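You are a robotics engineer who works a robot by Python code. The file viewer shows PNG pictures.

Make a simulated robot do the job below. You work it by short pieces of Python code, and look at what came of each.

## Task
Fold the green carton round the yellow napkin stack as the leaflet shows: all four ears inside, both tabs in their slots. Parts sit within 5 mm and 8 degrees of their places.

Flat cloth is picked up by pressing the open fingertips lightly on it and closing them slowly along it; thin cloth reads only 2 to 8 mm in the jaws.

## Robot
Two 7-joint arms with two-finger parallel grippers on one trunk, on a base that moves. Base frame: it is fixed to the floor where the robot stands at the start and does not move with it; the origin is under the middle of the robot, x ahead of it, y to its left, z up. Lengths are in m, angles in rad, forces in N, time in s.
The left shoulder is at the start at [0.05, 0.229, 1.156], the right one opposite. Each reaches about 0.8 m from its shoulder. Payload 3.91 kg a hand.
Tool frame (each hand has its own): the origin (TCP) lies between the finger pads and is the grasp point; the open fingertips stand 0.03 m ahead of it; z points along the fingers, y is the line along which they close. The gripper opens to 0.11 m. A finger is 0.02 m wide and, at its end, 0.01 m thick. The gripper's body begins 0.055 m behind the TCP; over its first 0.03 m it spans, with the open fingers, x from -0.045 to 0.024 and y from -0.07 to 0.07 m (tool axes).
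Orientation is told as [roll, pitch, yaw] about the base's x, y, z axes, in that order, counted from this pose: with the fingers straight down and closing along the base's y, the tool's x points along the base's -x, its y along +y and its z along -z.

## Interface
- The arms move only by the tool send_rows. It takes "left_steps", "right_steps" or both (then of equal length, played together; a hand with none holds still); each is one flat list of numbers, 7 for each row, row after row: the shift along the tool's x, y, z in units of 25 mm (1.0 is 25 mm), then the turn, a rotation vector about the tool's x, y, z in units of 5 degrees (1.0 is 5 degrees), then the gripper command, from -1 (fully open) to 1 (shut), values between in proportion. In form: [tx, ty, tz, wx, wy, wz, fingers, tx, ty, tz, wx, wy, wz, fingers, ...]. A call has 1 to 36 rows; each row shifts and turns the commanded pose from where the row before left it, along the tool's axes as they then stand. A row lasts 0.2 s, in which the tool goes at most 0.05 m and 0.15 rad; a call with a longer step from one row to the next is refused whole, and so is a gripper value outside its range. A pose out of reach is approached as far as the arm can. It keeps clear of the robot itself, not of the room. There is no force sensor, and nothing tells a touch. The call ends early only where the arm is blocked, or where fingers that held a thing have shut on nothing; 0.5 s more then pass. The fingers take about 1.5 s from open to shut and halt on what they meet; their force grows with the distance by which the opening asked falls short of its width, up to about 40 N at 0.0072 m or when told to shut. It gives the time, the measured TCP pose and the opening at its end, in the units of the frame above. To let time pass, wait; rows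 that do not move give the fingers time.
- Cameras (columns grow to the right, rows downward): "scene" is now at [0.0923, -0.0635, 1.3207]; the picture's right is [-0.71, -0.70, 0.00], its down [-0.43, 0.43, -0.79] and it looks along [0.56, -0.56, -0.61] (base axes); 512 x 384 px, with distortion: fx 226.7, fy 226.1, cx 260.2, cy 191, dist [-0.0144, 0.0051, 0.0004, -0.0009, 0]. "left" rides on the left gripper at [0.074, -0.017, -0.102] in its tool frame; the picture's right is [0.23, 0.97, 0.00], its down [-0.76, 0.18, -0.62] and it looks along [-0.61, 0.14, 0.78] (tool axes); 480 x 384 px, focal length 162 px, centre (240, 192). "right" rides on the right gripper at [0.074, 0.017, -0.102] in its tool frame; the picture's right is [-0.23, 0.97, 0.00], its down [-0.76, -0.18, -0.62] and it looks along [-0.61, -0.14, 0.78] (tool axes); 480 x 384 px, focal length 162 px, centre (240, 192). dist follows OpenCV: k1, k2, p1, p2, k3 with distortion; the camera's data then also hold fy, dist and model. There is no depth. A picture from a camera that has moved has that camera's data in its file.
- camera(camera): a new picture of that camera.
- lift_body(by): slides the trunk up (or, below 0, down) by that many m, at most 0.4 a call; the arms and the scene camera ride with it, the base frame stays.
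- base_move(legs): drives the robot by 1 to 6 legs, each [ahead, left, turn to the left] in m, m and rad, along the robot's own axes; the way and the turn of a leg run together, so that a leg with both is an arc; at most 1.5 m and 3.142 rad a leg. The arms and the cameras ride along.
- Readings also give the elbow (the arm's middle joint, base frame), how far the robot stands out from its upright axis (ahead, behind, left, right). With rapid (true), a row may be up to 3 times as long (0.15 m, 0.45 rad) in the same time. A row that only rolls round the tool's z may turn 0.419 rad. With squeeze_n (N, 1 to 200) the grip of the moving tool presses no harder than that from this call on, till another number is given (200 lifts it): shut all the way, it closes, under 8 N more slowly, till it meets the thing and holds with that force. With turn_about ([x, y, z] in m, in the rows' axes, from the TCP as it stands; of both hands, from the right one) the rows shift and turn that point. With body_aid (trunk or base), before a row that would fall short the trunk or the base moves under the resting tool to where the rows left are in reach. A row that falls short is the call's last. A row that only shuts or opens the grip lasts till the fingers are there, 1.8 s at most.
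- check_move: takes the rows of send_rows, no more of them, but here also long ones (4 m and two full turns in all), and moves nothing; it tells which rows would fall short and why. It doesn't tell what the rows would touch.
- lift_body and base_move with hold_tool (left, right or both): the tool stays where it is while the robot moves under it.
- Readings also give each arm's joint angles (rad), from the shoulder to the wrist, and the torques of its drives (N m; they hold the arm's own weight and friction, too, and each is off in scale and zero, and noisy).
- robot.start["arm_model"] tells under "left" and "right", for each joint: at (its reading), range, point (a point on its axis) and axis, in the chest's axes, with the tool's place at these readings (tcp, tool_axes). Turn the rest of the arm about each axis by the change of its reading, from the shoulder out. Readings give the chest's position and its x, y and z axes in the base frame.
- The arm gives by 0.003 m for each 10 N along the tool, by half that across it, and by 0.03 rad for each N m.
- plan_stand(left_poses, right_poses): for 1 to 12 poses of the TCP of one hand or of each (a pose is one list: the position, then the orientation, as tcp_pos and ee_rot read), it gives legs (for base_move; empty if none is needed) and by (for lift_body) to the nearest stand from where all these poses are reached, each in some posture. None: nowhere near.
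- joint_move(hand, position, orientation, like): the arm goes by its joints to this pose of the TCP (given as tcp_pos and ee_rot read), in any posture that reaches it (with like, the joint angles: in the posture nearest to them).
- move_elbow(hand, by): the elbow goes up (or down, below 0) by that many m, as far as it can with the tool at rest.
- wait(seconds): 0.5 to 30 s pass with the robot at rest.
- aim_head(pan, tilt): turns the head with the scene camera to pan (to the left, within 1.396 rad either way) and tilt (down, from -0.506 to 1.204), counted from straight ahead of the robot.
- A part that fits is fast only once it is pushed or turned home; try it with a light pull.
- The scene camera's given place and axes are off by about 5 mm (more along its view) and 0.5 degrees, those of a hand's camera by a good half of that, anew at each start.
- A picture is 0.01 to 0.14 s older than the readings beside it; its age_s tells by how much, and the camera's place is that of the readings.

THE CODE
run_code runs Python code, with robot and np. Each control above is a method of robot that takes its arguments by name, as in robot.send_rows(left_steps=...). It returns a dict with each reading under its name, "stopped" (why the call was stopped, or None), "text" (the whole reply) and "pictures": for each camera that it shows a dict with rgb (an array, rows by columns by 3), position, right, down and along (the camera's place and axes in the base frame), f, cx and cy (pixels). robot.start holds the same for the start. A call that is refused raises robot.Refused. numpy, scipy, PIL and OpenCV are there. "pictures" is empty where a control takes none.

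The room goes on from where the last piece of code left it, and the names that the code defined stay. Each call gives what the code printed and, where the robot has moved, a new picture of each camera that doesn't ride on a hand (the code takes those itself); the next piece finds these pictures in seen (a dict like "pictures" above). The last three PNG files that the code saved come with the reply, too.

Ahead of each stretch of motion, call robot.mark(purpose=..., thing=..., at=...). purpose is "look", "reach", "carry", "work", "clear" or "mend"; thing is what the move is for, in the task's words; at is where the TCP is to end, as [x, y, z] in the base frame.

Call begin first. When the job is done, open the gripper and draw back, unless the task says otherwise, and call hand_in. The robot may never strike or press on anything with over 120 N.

Request:
begin()

```text
The code runs in /workdir/runs/start0.
t: 0.0
left_tcp_pos: [0.348, -0.0483, 1.0955]
left_ee_rot: [0.0, 0.0, 0.0]
left_width: 0.1097
left_joint angles: [1.81, 0.122, -1.398, 1.721, -1.302, 1.73, -1.501]
left_joint torques: [11.65, 0.18, 6.44, 0.03, 0.06, -0.03, -0.05]
left_elbow: [0.3489, 0.2474, 1.2325]
right_tcp_pos: [0.2871, -0.302, 1.1423]
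right_ee_rot: [0.0, 0.0, 0.0]
right_width: 0.1103
right_joint angles: [-0.086, 1.96, 0.606, 2.231, -0.949, 1.698, -2.302]
right_joint torques: [5.13, 7.22, 4.07, -3.44, -0.01, 0.06, 0.03]
right_elbow: [0.0779, -0.5101, 1.2833]
trunk travel left (down, up): [-0.376, 0.127]
robot x, y, heading: [-0.0012, -0.0018, -0.001]
stands out: [0.412, 0.295, 0.299, 0.583]
chest position: [-0.0002, 0.0001, 1.1564]
chest axes: [[1.0, 0.0, 0.0], [0.0, 1.0, 0.0], [0.0, 0.0, 1.0]]
head pan, tilt: [-0.789, 0.654]
at 0 s; pictures: scene
```

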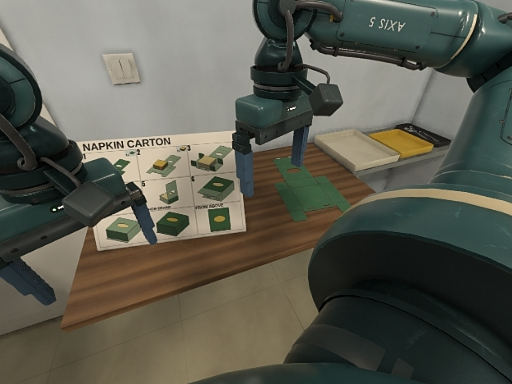

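```python
from PIL import Image
import json
def save(p,name,s=2):
    im=Image.fromarray(p['rgb']); im=im.resize((im.width*s,im.height*s),Image.LANCZOS); im.save(name)
P={}
for c in ['scene','left','right']:
    r=robot.camera(camera=c); p=r['pictures'][c]; P[c]=p; save(p,c+'.png',3 if c=='scene' else 2)
    print({k:v for k,v in p.items() if k!='rgb'})
print(robot.start.keys())
print(robot.start['arm_model'])
```

```text
{'position': array([ 0.0923, -0.0635,  1.3207]), 'right': array([-0.71  , -0.7042,  0.    ]), 'down': array([-0.4284,  0.4319, -0.7937]), 'along': array([ 0.5589, -0.5635, -0.6083]), 'f': 226.7, 'cx': 260.2, 'cy': 191.0, 'fy': 226.1, 'dist': array([-0.0144,  0.0051,  0.0004, -0.0009,  0.    ]), 'model': 'radial', 'age_s': 0.016}
{'position': array([ 0.2742, -0.0651,  1.1989]), 'right': array([-2.270e-01,  9.739e-01,  3.000e-04]), 'down': array([0.761 , 0.1772, 0.624 ]), 'along': array([ 0.6076,  0.1418, -0.7814]), 'f': 162.4, 'cx': 240.0, 'cy': 192.0, 'age_s': 0.032}
{'position': array([ 0.2122, -0.2855,  1.2469]), 'right': array([ 2.287e-01,  9.735e-01, -9.000e-04]), 'down': array([ 0.7613, -0.1783,  0.6233]), 'along': array([ 0.6066, -0.1432, -0.782 ]), 'f': 162.4, 'cx': 240.0, 'cy': 192.0, 'age_s': 0.026}
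dict_keys(['stopped', 'text', 't', 'left_tcp_pos', 'left_ee_rot', 'left_width', 'left_joint angles', 'left_joint torques', 'left_elbow', 'right_tcp_pos', 'right_ee_rot', 'right_width', 'right_joint angles', 'right_joint torques', 'right_elbow', 'trunk travel left (down, up)', 'robot x, y, heading', 'stands out', 'chest position', 'chest axes', 'head pan, tilt', 'pictures', 'arm_model'])
{'left': {'at': [1.8106, 0.12305, -1.39818, 1.72124, -1.30167, 1.72945, -1.50098], 'range': [[-1.15192, 2.96706], [-0.40143, 2.56563], [-2.56563, 2.56563], [0.03491, 2.51327], [-2.86234, 2.86234], [-2.00713, 2.00713], [-3.00197, 3.00197]], 'point': [[0.05, 0.1646, 0.0], [0.05, 0.229, 0.0], [0.1397, 0.2404, 0.0219], [0.3504, 0.2475, 0.077], [0.3631, 0.1524, 0.0974], [0.3491, -0.0485, 0.1296], [0.3491, -0.0485, 0.0746]], 'axis': [[0.0, -1.0, 0.0], [-0.2376, 0.0, 0.9714], [-0.964, -0.1227, -0.2358], [0.2545, -0.1704, -0.9519], [0.0687, 0.985, -0.158], [0.9976, -0.0696, -0.0001], [0.0001, 0.0, 1.0]], 'slides': [False, False, False, False, False, False, False], 'tcp': [0.349, -0.0485, -0.0604], 'tool_axes': [[-1.0, -0.0001, 0.0001], [-0.0001, 1.0, 0.0], [-0.0001, 0.0, -1.0]]}, 'right': {'at': [-0.085, 1.96, 0.60563, 2.2314, -0.94911, 1.69821, -2.30122], 'range': [[-1.15192, 2.96706], [-0.40143, 2.56563], [-2.56563, 2.56563], [0.03491, 2.51327], [-2.86234, 2.86234], [-2.00713, 2.00713], [-3.00197, 3.00197]], 'point': [[0.05, -0.1646, 0.0], [0.05, -0.229, 0.0], [0.053, -0.315, 0.0352], [0.0773, -0.5115, 0.1263], [0.152, -0.4526, 0.1501], [0.2871, -0.302, 0.1761], [0.2871, -0.302, 0.1211]], 'axis': [[0.0, -1.0, 0.0], [-0.9964, 0.0, 0.0849], [0.0322, -0.9252, 0.3781], [-0.5026, 0.312, 0.8062], [0.6624, 0.7383, 0.1273], [-0.7443, 0.6678, -0.0001], [0.0002, 0.0001, -1.0]], 'slides': [False, False, False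, False, False, False, False], 'tcp': [0.2871, -0.302, -0.0139], 'tool_axes': [[-1.0, 0.0009, -0.0002], [0.0009, 1.0, 0.0001], [0.0002, 0.0001, -1.0]]}}
at 0 s; pictures: scene.png, left.png, right.png
```

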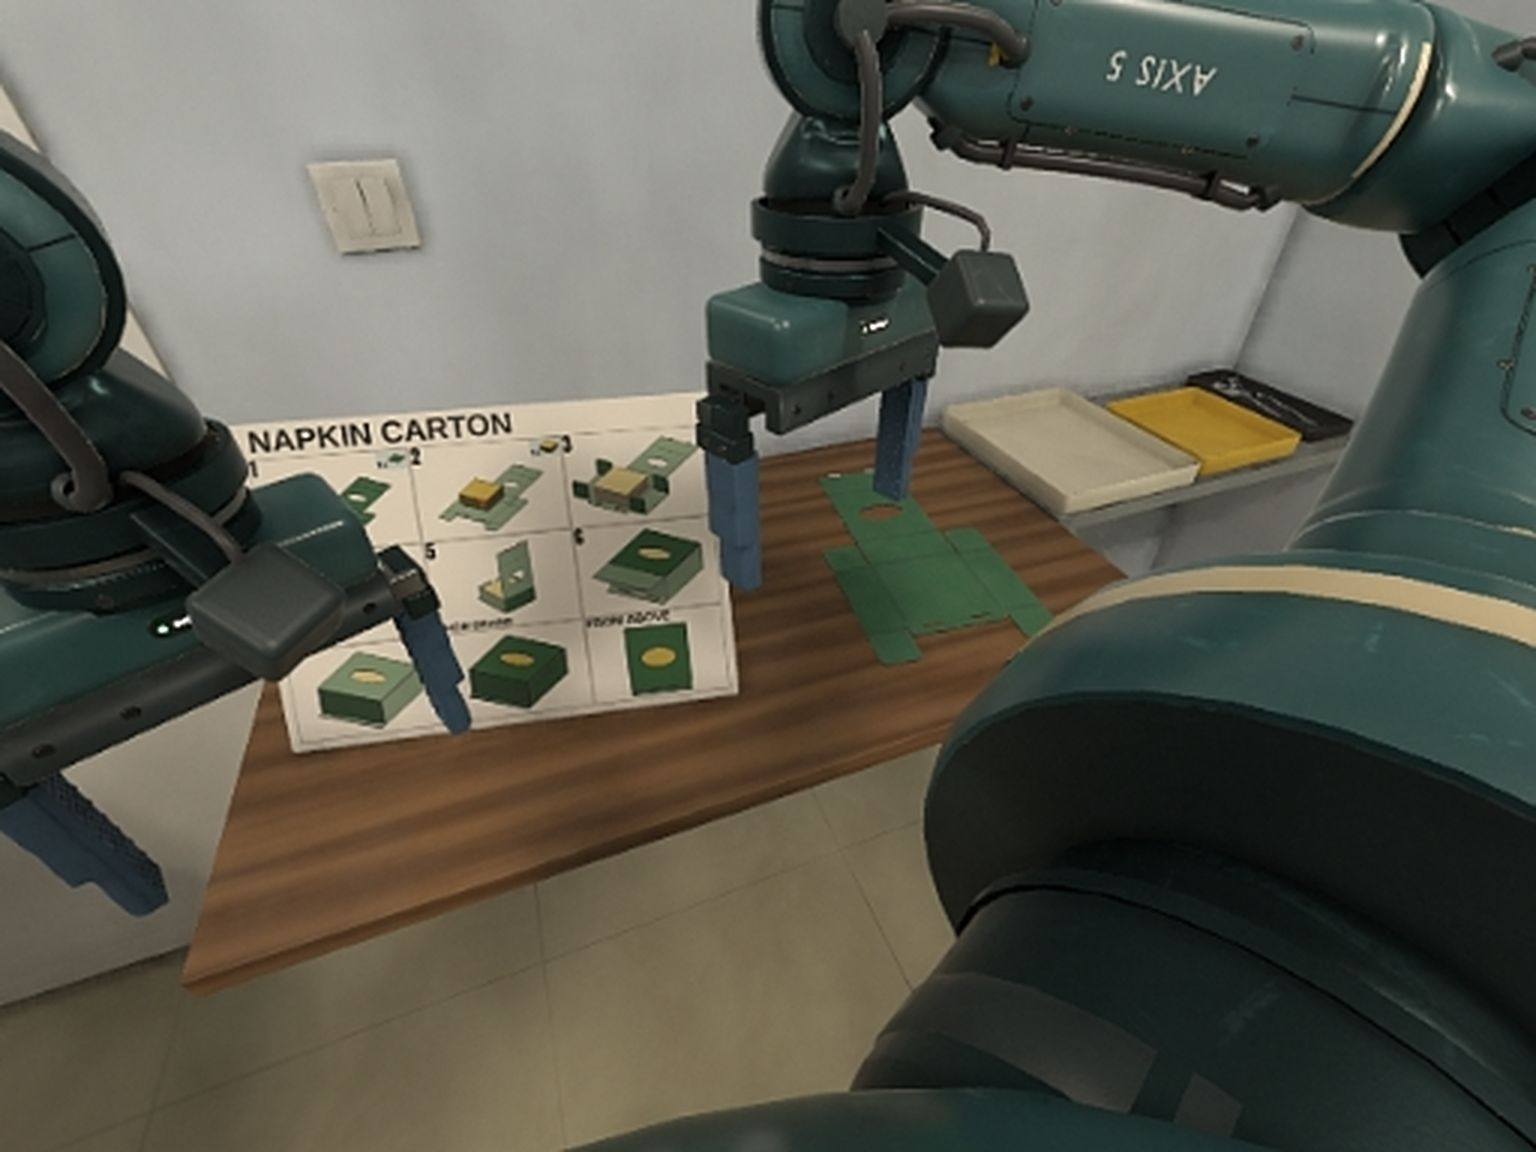

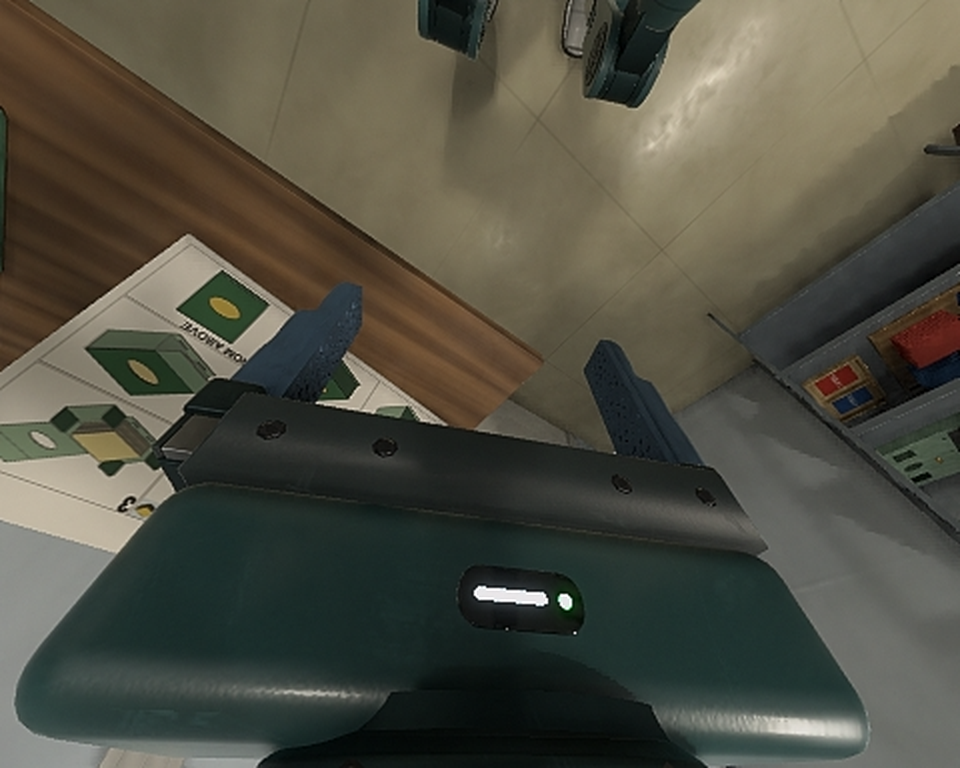

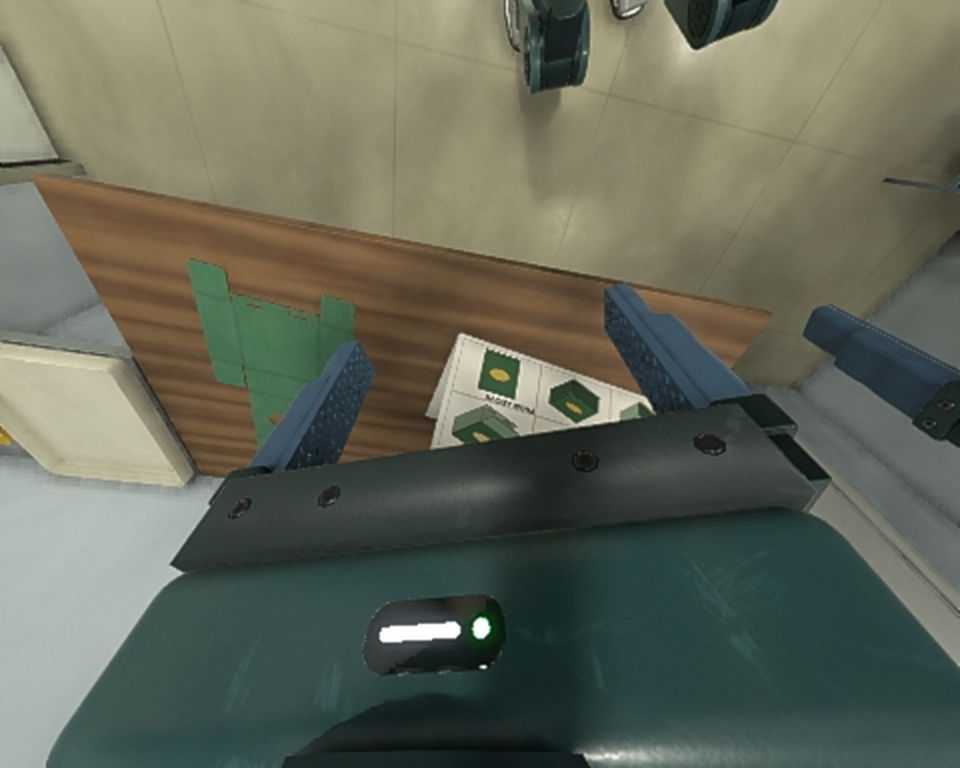

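```python
def crop(p,box,name,s=6):
    im=Image.fromarray(p['rgb']).crop(box); im=im.resize((im.width*s,im.height*s),Image.BICUBIC); im.save(name)
crop(P['scene'],(70,120,260,260),'a.png',8)
crop(P['scene'],(250,110,460,240),'b.png',7)
crop(P['right'],(0,70,260,260),'c.png',5)
```

```text
at 0 s; pictures: a.png, b.png, c.png
```

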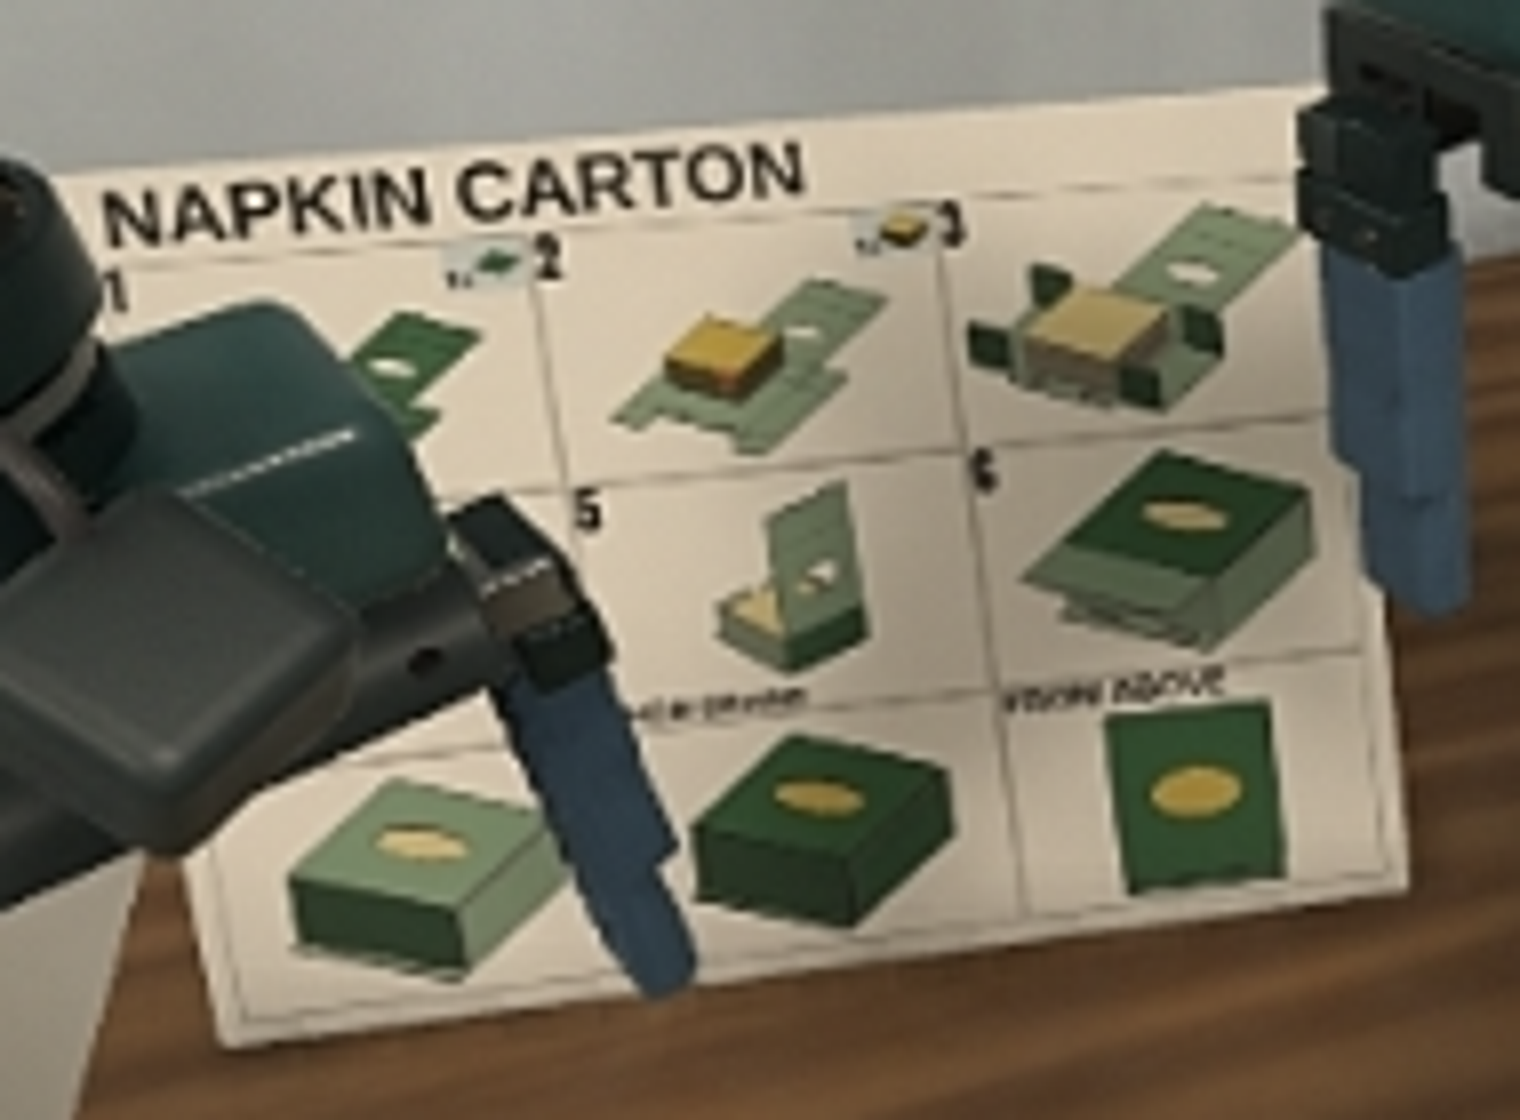

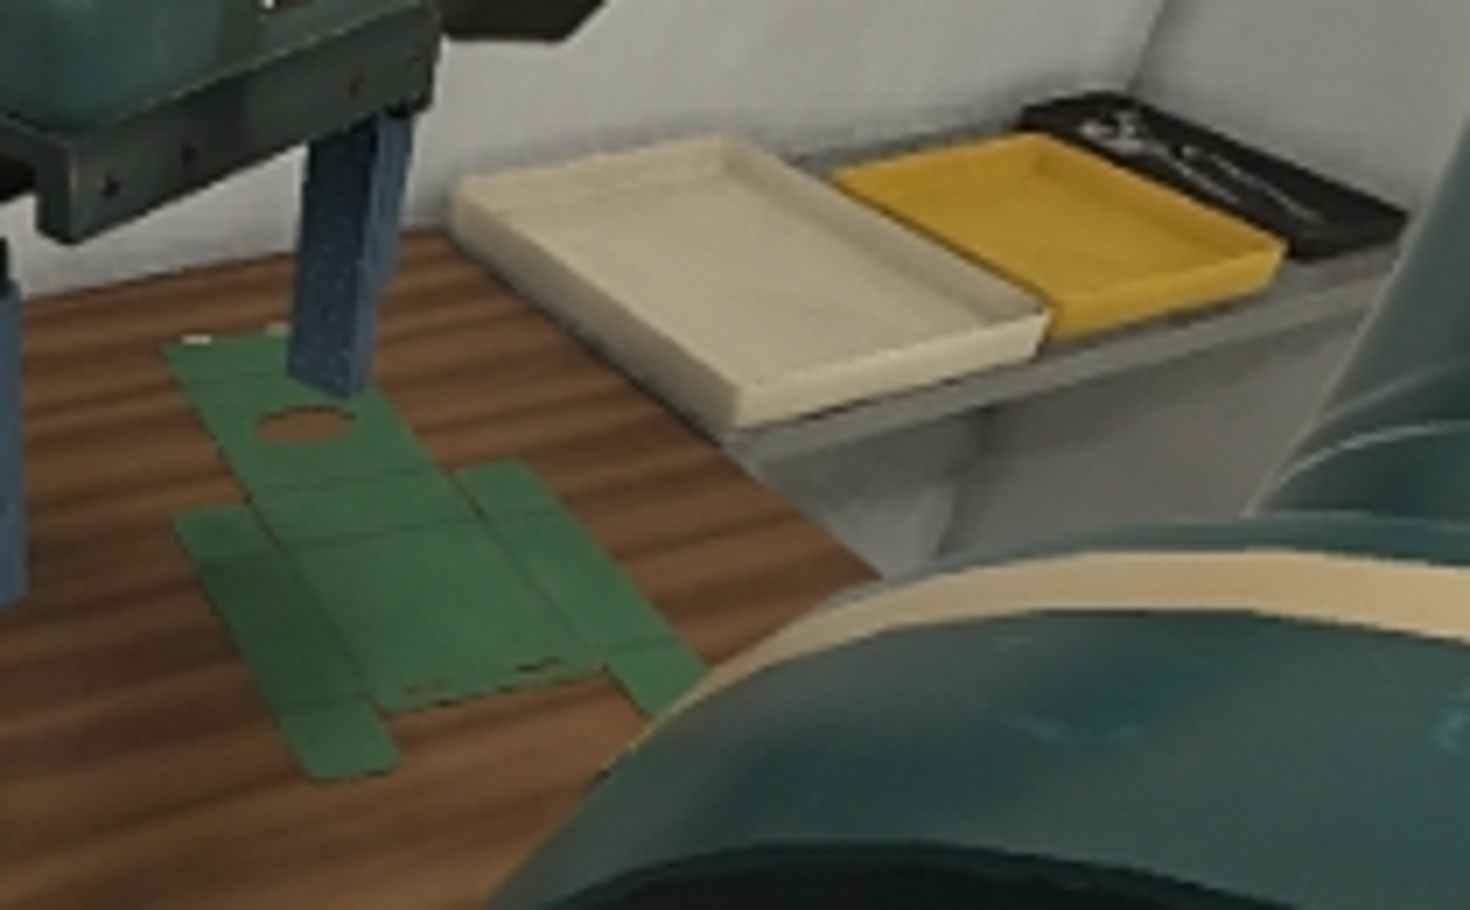

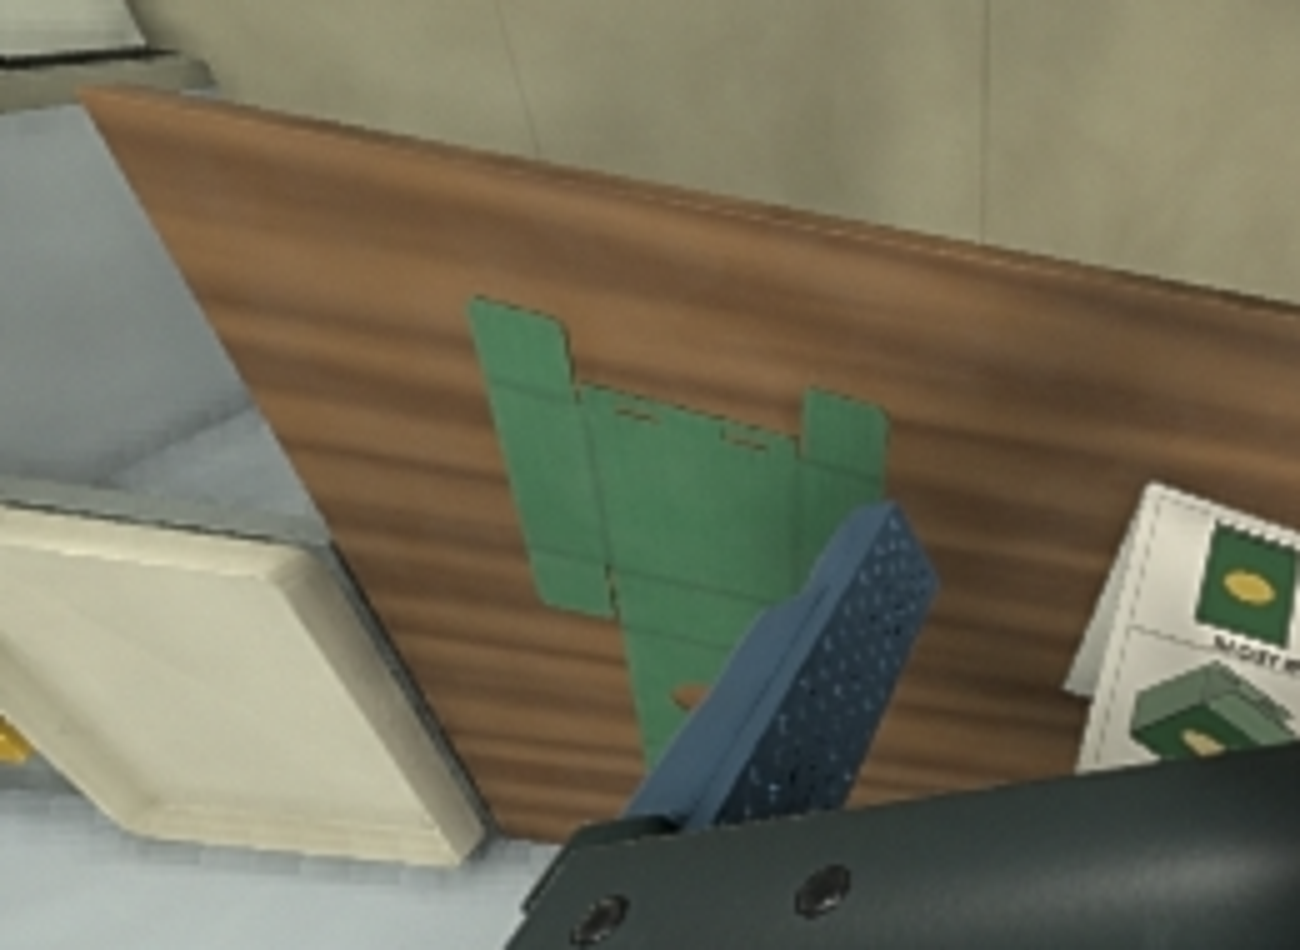

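```python
import cv2
def Kd(p):
    K=np.array([[p['f'],0,p['cx']],[0,p.get('fy',p['f']),p['cy']],[0,0,1.]])
    d=np.array(p.get('dist',np.zeros(5)),float)
    return K,d
def Rc(p):
    R=np.array([p['right'],p['down'],p['along']],float)
    u,s,vt=np.linalg.svd(R); return u@vt
def ray(p,u,v):
    K,d=Kd(p)
    x=cv2.undistortPoints(np.array([[[u,v]]],float),K,d)[0,0]
    r=Rc(p).T@np.array([x[0],x[1],1.]); return np.array(p['position'],float), r/np.linalg.norm(r)
def proj(p,X):
    K,d=Kd(p); X=np.atleast_2d(np.array(X,float))
    Y=(X-p['position'])@Rc(p).T
    return cv2.projectPoints(Y,np.zeros(3),np.zeros(3),K,d)[0][:,0]
def onz(p,u,v,z):
    o,r=ray(p,u,v); return o+r*(z-o[2])/r[2]
def tri(obs):
    A=np.zeros((3,3));b=np.zeros(3);rs=[]
    for p,u,v in obs:
        o,r=ray(p,u,v);M=np.eye(3)-np.outer(r,r);A+=M;b+=M@o;rs.append((o,M))
    X=np.linalg.solve(A,b); return X,[float(np.linalg.norm(M@(X-o))) for o,M in rs]
np.set_printoptions(precision=4,suppress=True)
S=P['scene'];Rr=P['right'];L=P['left']
def c2(box,s,x,y): return (box[0]+(x+.5)/s-.5, box[1]+(y+.5)/s-.5)
# table corner near-left
print(tri([(S,*c2((0,0),3,183,980)),(Rr,*c2((0,0),2,771,313)),(L,*c2((0,0),2,542,360))]))
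# leaflet lower right corner
print(tri([(S,*c2((0,0),3,739,693)),(Rr,*c2((0,0),2,460,333)),(L,*c2((0,0),2,189,234))]))
# ear corner
print(tri([(S,*c2((250,110),7,385,715)),(Rr,*c2((0,70),5,800,438))]))
print(tri([(S,*c2((250,110),7,607,668)),(Rr,*c2((0,70),5,582,385))]))
print(tri([(S,*c2((250,110),7,525,462)),(Rr,*c2((0,70),5,541,603))]))
```

```text
(array([0.52  , 0.0834, 0.8092]), [0.007945675286185441, 0.0031700911788909293, 0.006126658859153879])
(array([ 0.451 , -0.3713,  0.8017]), [0.006803492842668727, 0.0033445911108313047, 0.0063955342198198815])
(array([ 0.3749, -0.5647,  0.8076]), [0.004841650672110408, 0.004841650672110347])
(array([ 0.3126, -0.6548,  0.8213]), [0.004033481391259481, 0.0040334813912595024])
(array([ 0.4416, -0.7928,  0.8149]), [0.005342381873298607, 0.005342381873298705])
at 0 s; pictures: none, as the robot has not moved
```

```python
robot.mark(purpose="look",thing="yellow napkin stack",at=[0.348,-0.0483,1.0955])
r=robot.aim_head(pan=0.55,tilt=0.5)
p=robot.camera(camera='scene')['pictures']['scene'];P['s2']=p;save(p,'a.png',3)
```

```text
at 2 s; pictures: scene, a.png
```

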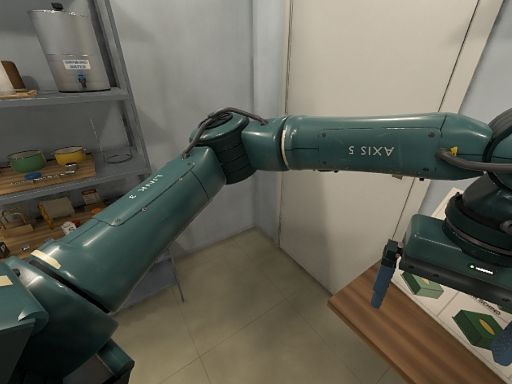

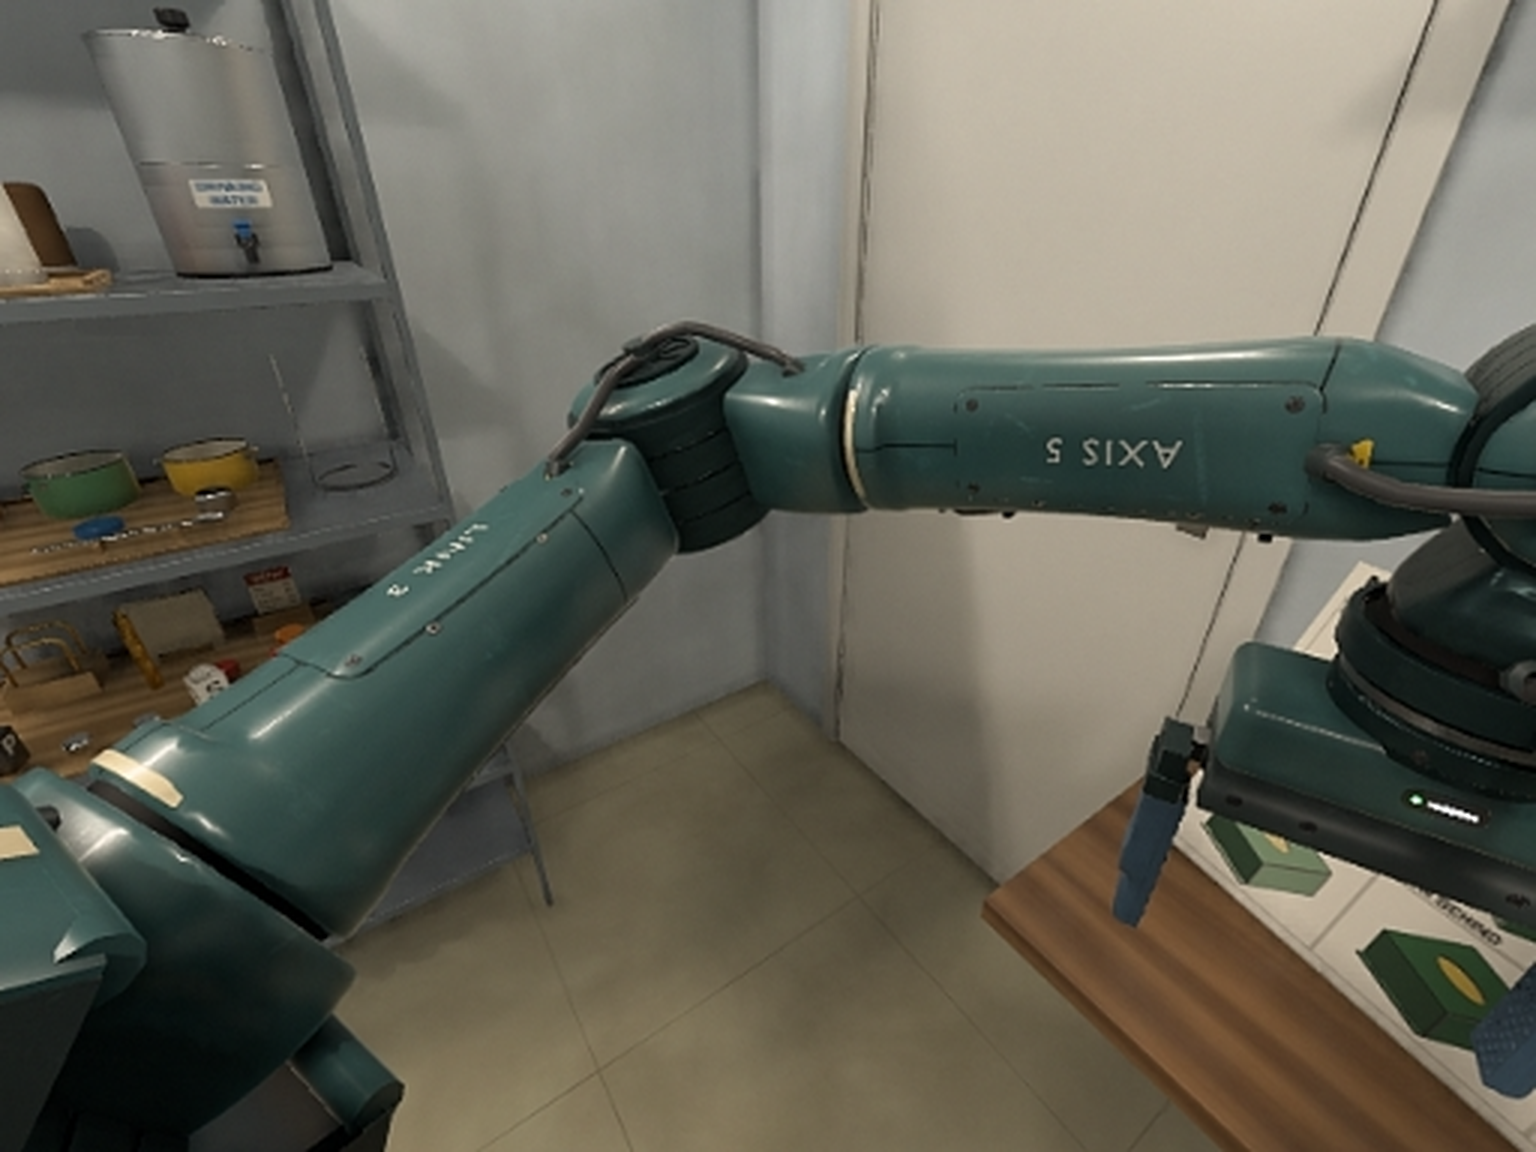

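```python
def ortho(p,z,c,ax,ay,w,h,res):
    # image right = ax, image up = ay
    nx,ny=int(w/res),int(h/res)
    gx,gy=np.meshgrid((np.arange(nx)-nx/2)*res,-(np.arange(ny)-ny/2)*res)
    X=np.array([c[0],c[1],z])+gx[...,None]*np.array(ax)+gy[...,None]*np.array(ay)
    Y=(X.reshape(-1,3)-p['position'])@Rc(p).T
    K,d=Kd(p)
    x=Y[:,0]/Y[:,2];y=Y[:,1]/Y[:,2];r2=x*x+y*y
    k=1+d[0]*r2+d[1]*r2*r2
    xd=x*k+2*d[2]*x*y+d[3]*(r2+2*x*x);yd=y*k+d[2]*(r2+2*y*y)+2*d[3]*x*y
    u=K[0,0]*xd+K[0,2];v=K[1,1]*yd+K[1,2]
    bad=(Y[:,2]<=0.01)|(r2>6);u[bad]=-99;v[bad]=-99
    return cv2.remap(p['rgb'],u.reshape(ny,nx).astype(np.float32),v.reshape(ny,nx).astype(np.float32),cv2.INTER_CUBIC)
ims=[ortho(P[k],0.81,(0.4,-0.5),(0,-1,0),(1,0,0),1.6,1.4,0.002) for k in ['scene','right']]
Image.fromarray(np.hstack(ims)).save('a.png')
for nm,(x,y) in dict(nl=(771,313),nr=(32,177),fr=(196,474)).items(): print(nm,onz(Rr,x/2,y/2,0.81))
for nm,(x,y) in dict(nl=(183,980),fr=(945,427),re=(1128,577),ne=(940,742),fe=(760,452)).items(): print(nm,onz(S,x/3,y/3,0.81))
print(tri([(S,*c2((0,0),3,183,980)),(P['s2'],*c2((0,0),3,984,905)),(Rr,*c2((0,0),2,771,313)),(L,*c2((0,0),2,542,360))]))
```

```text
nl [0.5189 0.0796 0.81  ]
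nr [ 0.1402 -0.7945  0.81  ]
fr [ 0.6557 -1.035   0.81  ]
nl [0.528  0.0869 0.81  ]
fr [ 0.6523 -1.0302  0.81  ]
re [ 0.2523 -0.8321  0.81  ]
ne [ 0.2729 -0.4569  0.81  ]
fe [ 0.8112 -0.7413  0.81  ]
(array([0.5296, 0.0922, 0.7946]), [0.00994493218448569, 0.0058573023922288015, 0.0009133683771435812, 0.007424767631306258])
at 2 s; pictures: a.png
```

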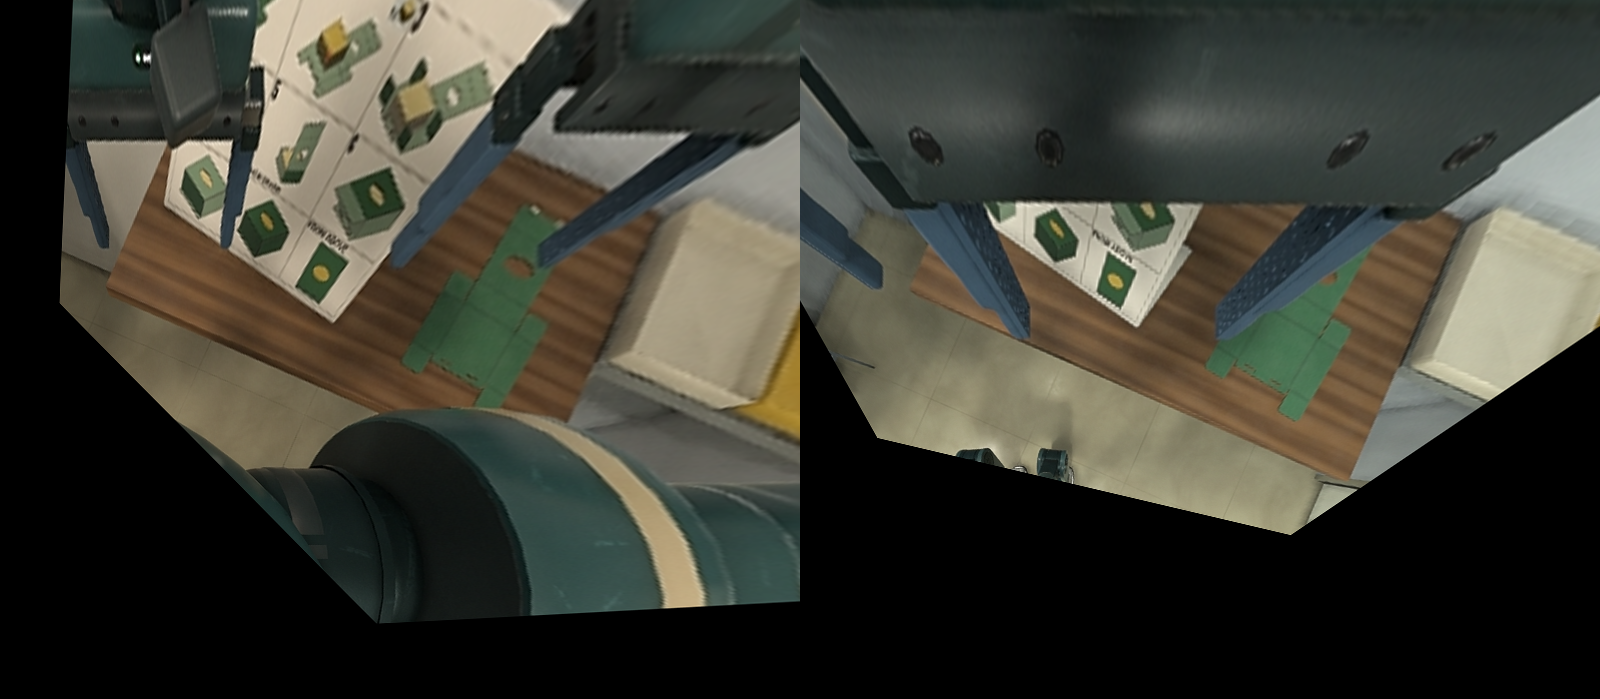

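```python
robot.mark(purpose="look",thing="yellow napkin stack",at=[0.348,-0.0483,1.0955])
r=robot.aim_head(pan=1.39,tilt=0.35)
p=robot.camera(camera='scene')['pictures']['scene'];P['s3']=p;save(p,'a.png',3)
```

```text
at 3 s; pictures: scene, a.png
```

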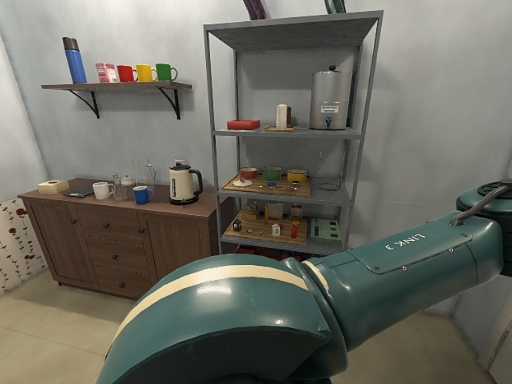

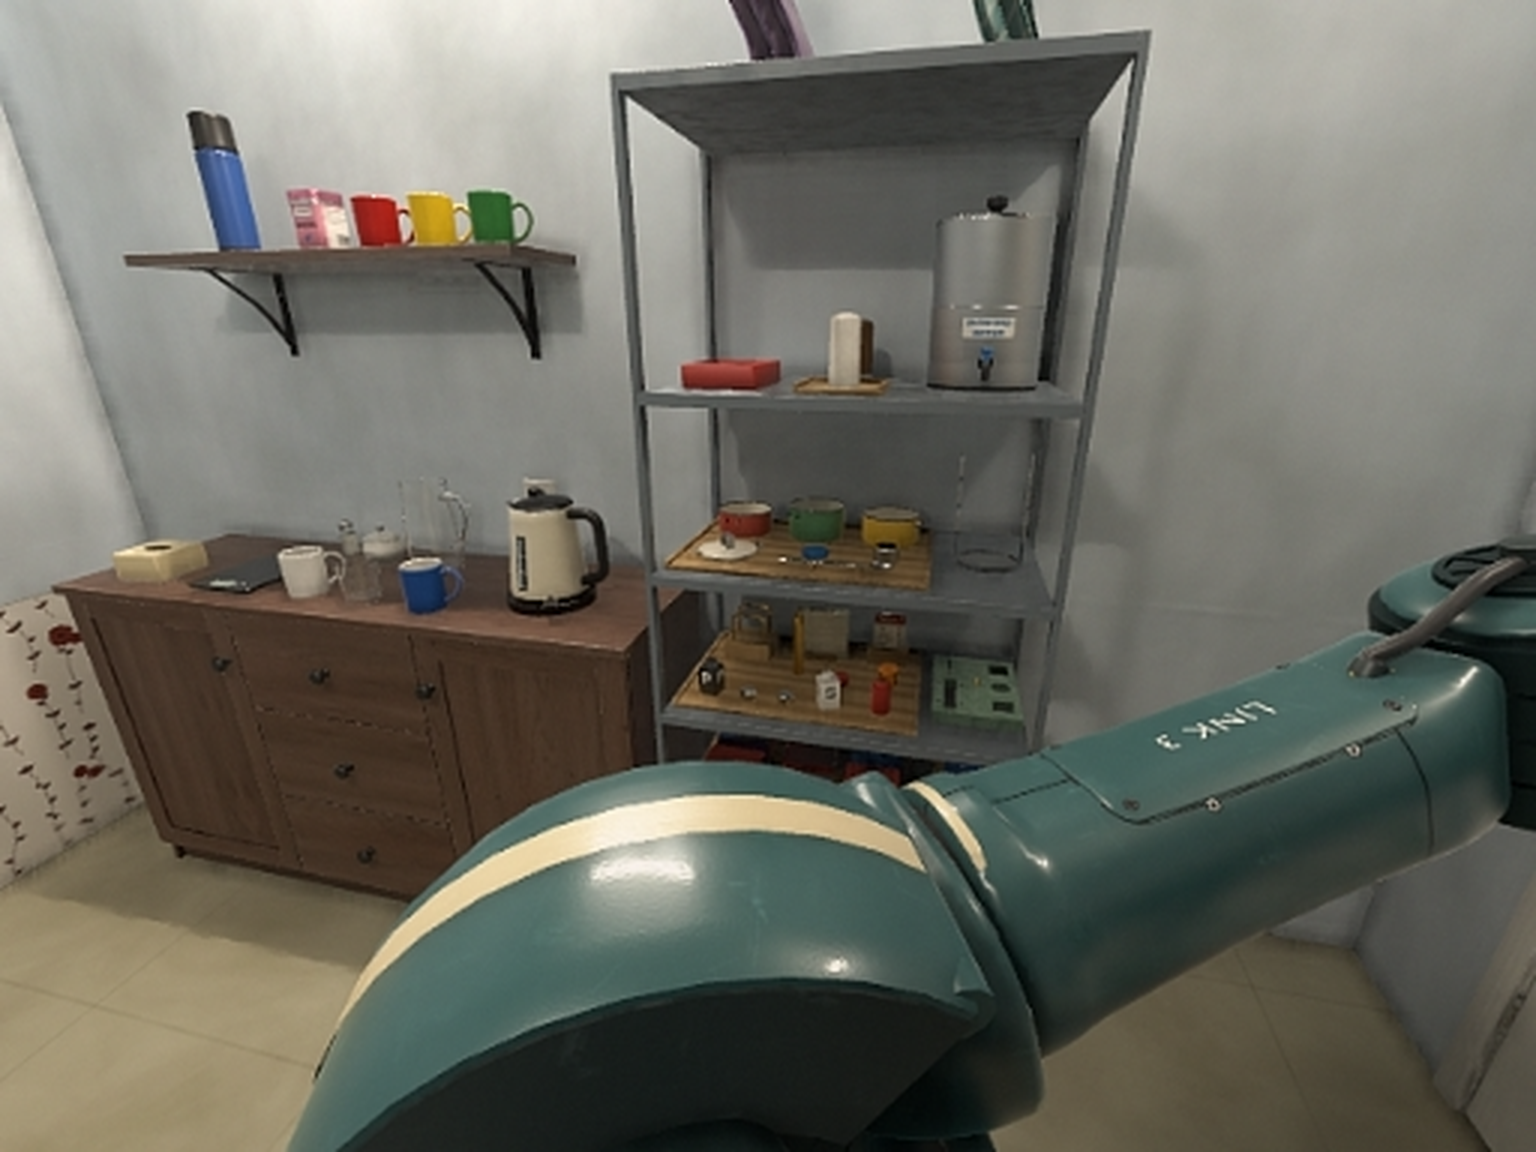

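```python
robot.mark(purpose="look",thing="yellow napkin stack",at=[0.348,-0.0483,1.0955])
r=robot.aim_head(pan=-1.39,tilt=0.5)
p=robot.camera(camera='scene')['pictures']['scene'];P['s4']=p;save(p,'a.png',3)
```

```text
at 6 s; pictures: scene, a.png
```

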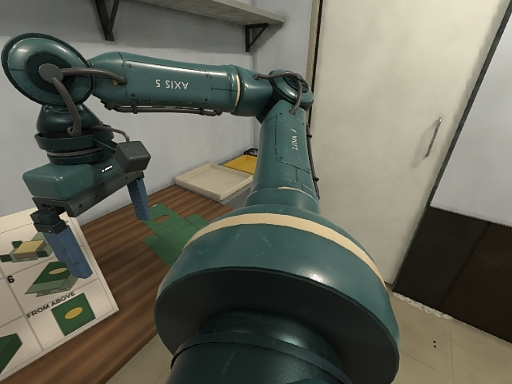

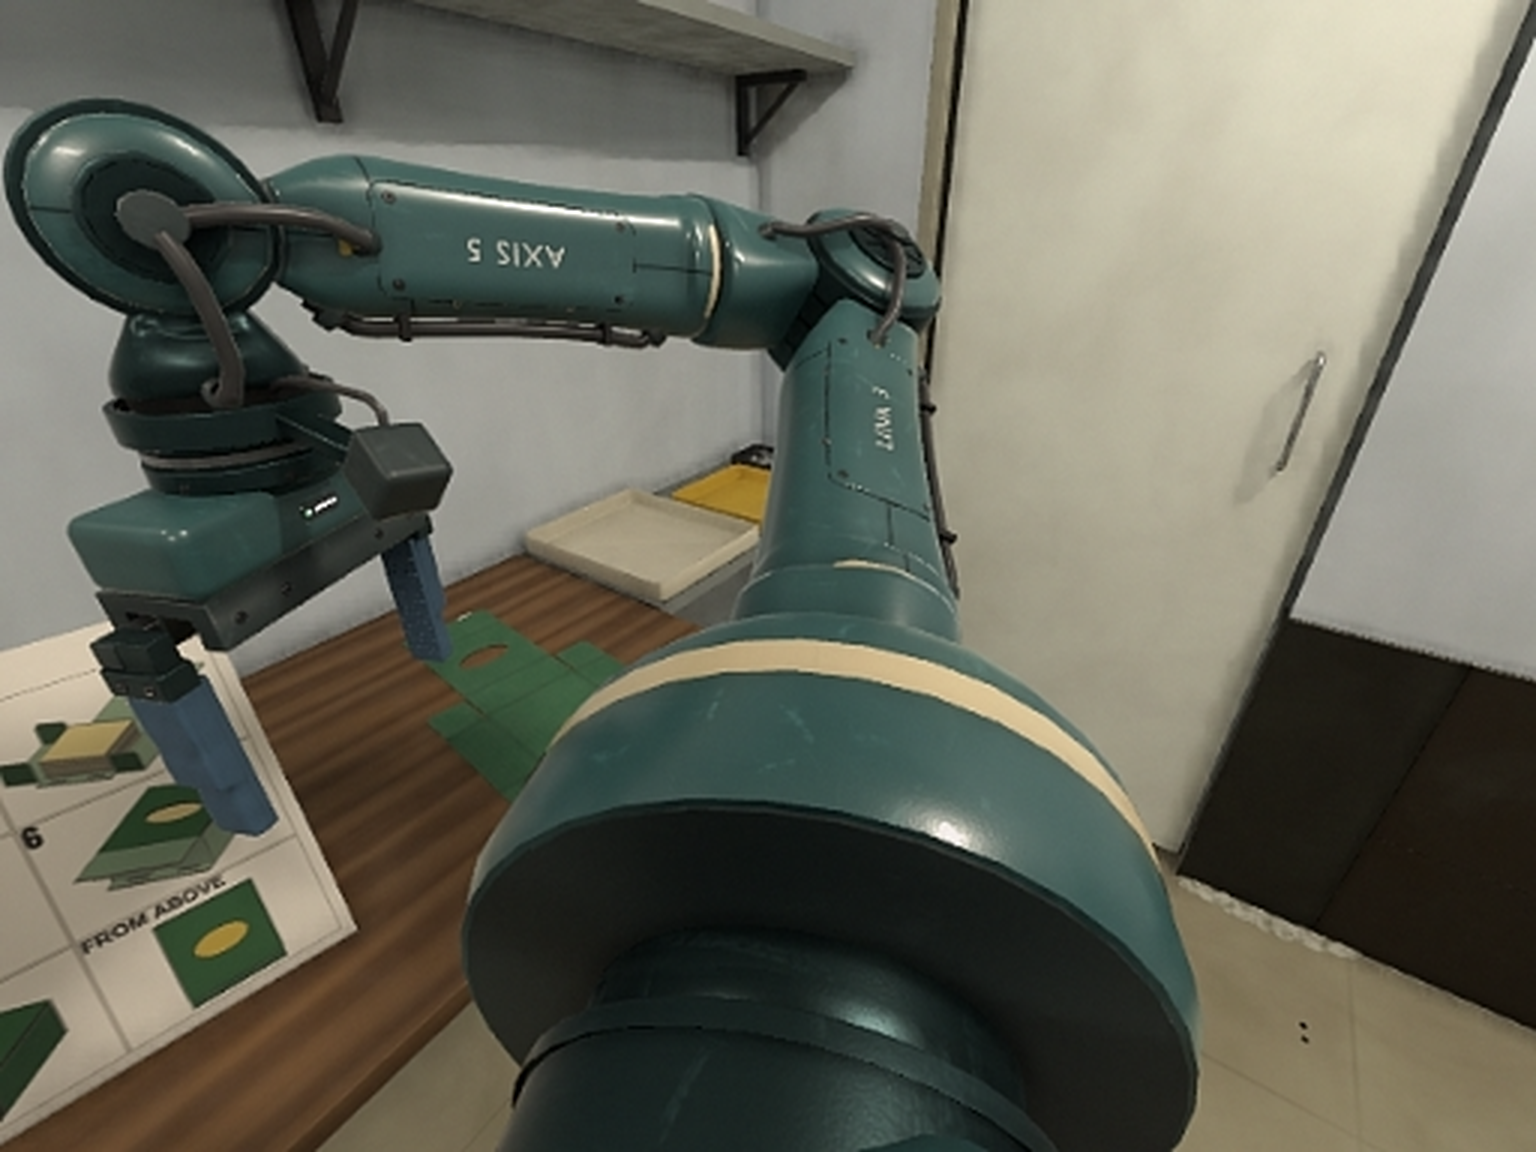

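```python
a=np.radians(-29);ay=np.array([np.cos(a),np.sin(a),0]);ax=np.array([np.sin(a),-np.cos(a),0])
ims=[ortho(P[k],0.805,(0.48,-0.68),ax,ay,0.3,0.56,0.0006) for k in ['scene','right','s4']]
Image.fromarray(np.hstack(ims)).save('a.png')
# leaflet top right
print(tri([(S,*c2((0,0),3,566,443)),(L,*c2((0,0),2,126,505))]))
print(onz(S,296/3,752/3,0.805),onz(S,739/3,693/3,0.805))
print(onz(Rr,555/2,92/2,0.05),onz(L,615/2,105/2,0.05),onz(L,450/2,50/2,0.05))
crop(P['s3'],(0,140,380,270),'b.png',4)
```

```text
(array([ 0.6242, -0.3254,  1.0356]), [0.005464549097314447, 0.0054645490973142105])
[ 0.6929 -0.0289  0.805 ] [ 0.4549 -0.3693  0.805 ]
[ 0.1899 -0.0699  0.05  ] [0.1517 0.2789 0.05  ] [ 0.1499 -0.1703  0.05  ]
at 6 s; pictures: a.png, b.png
```

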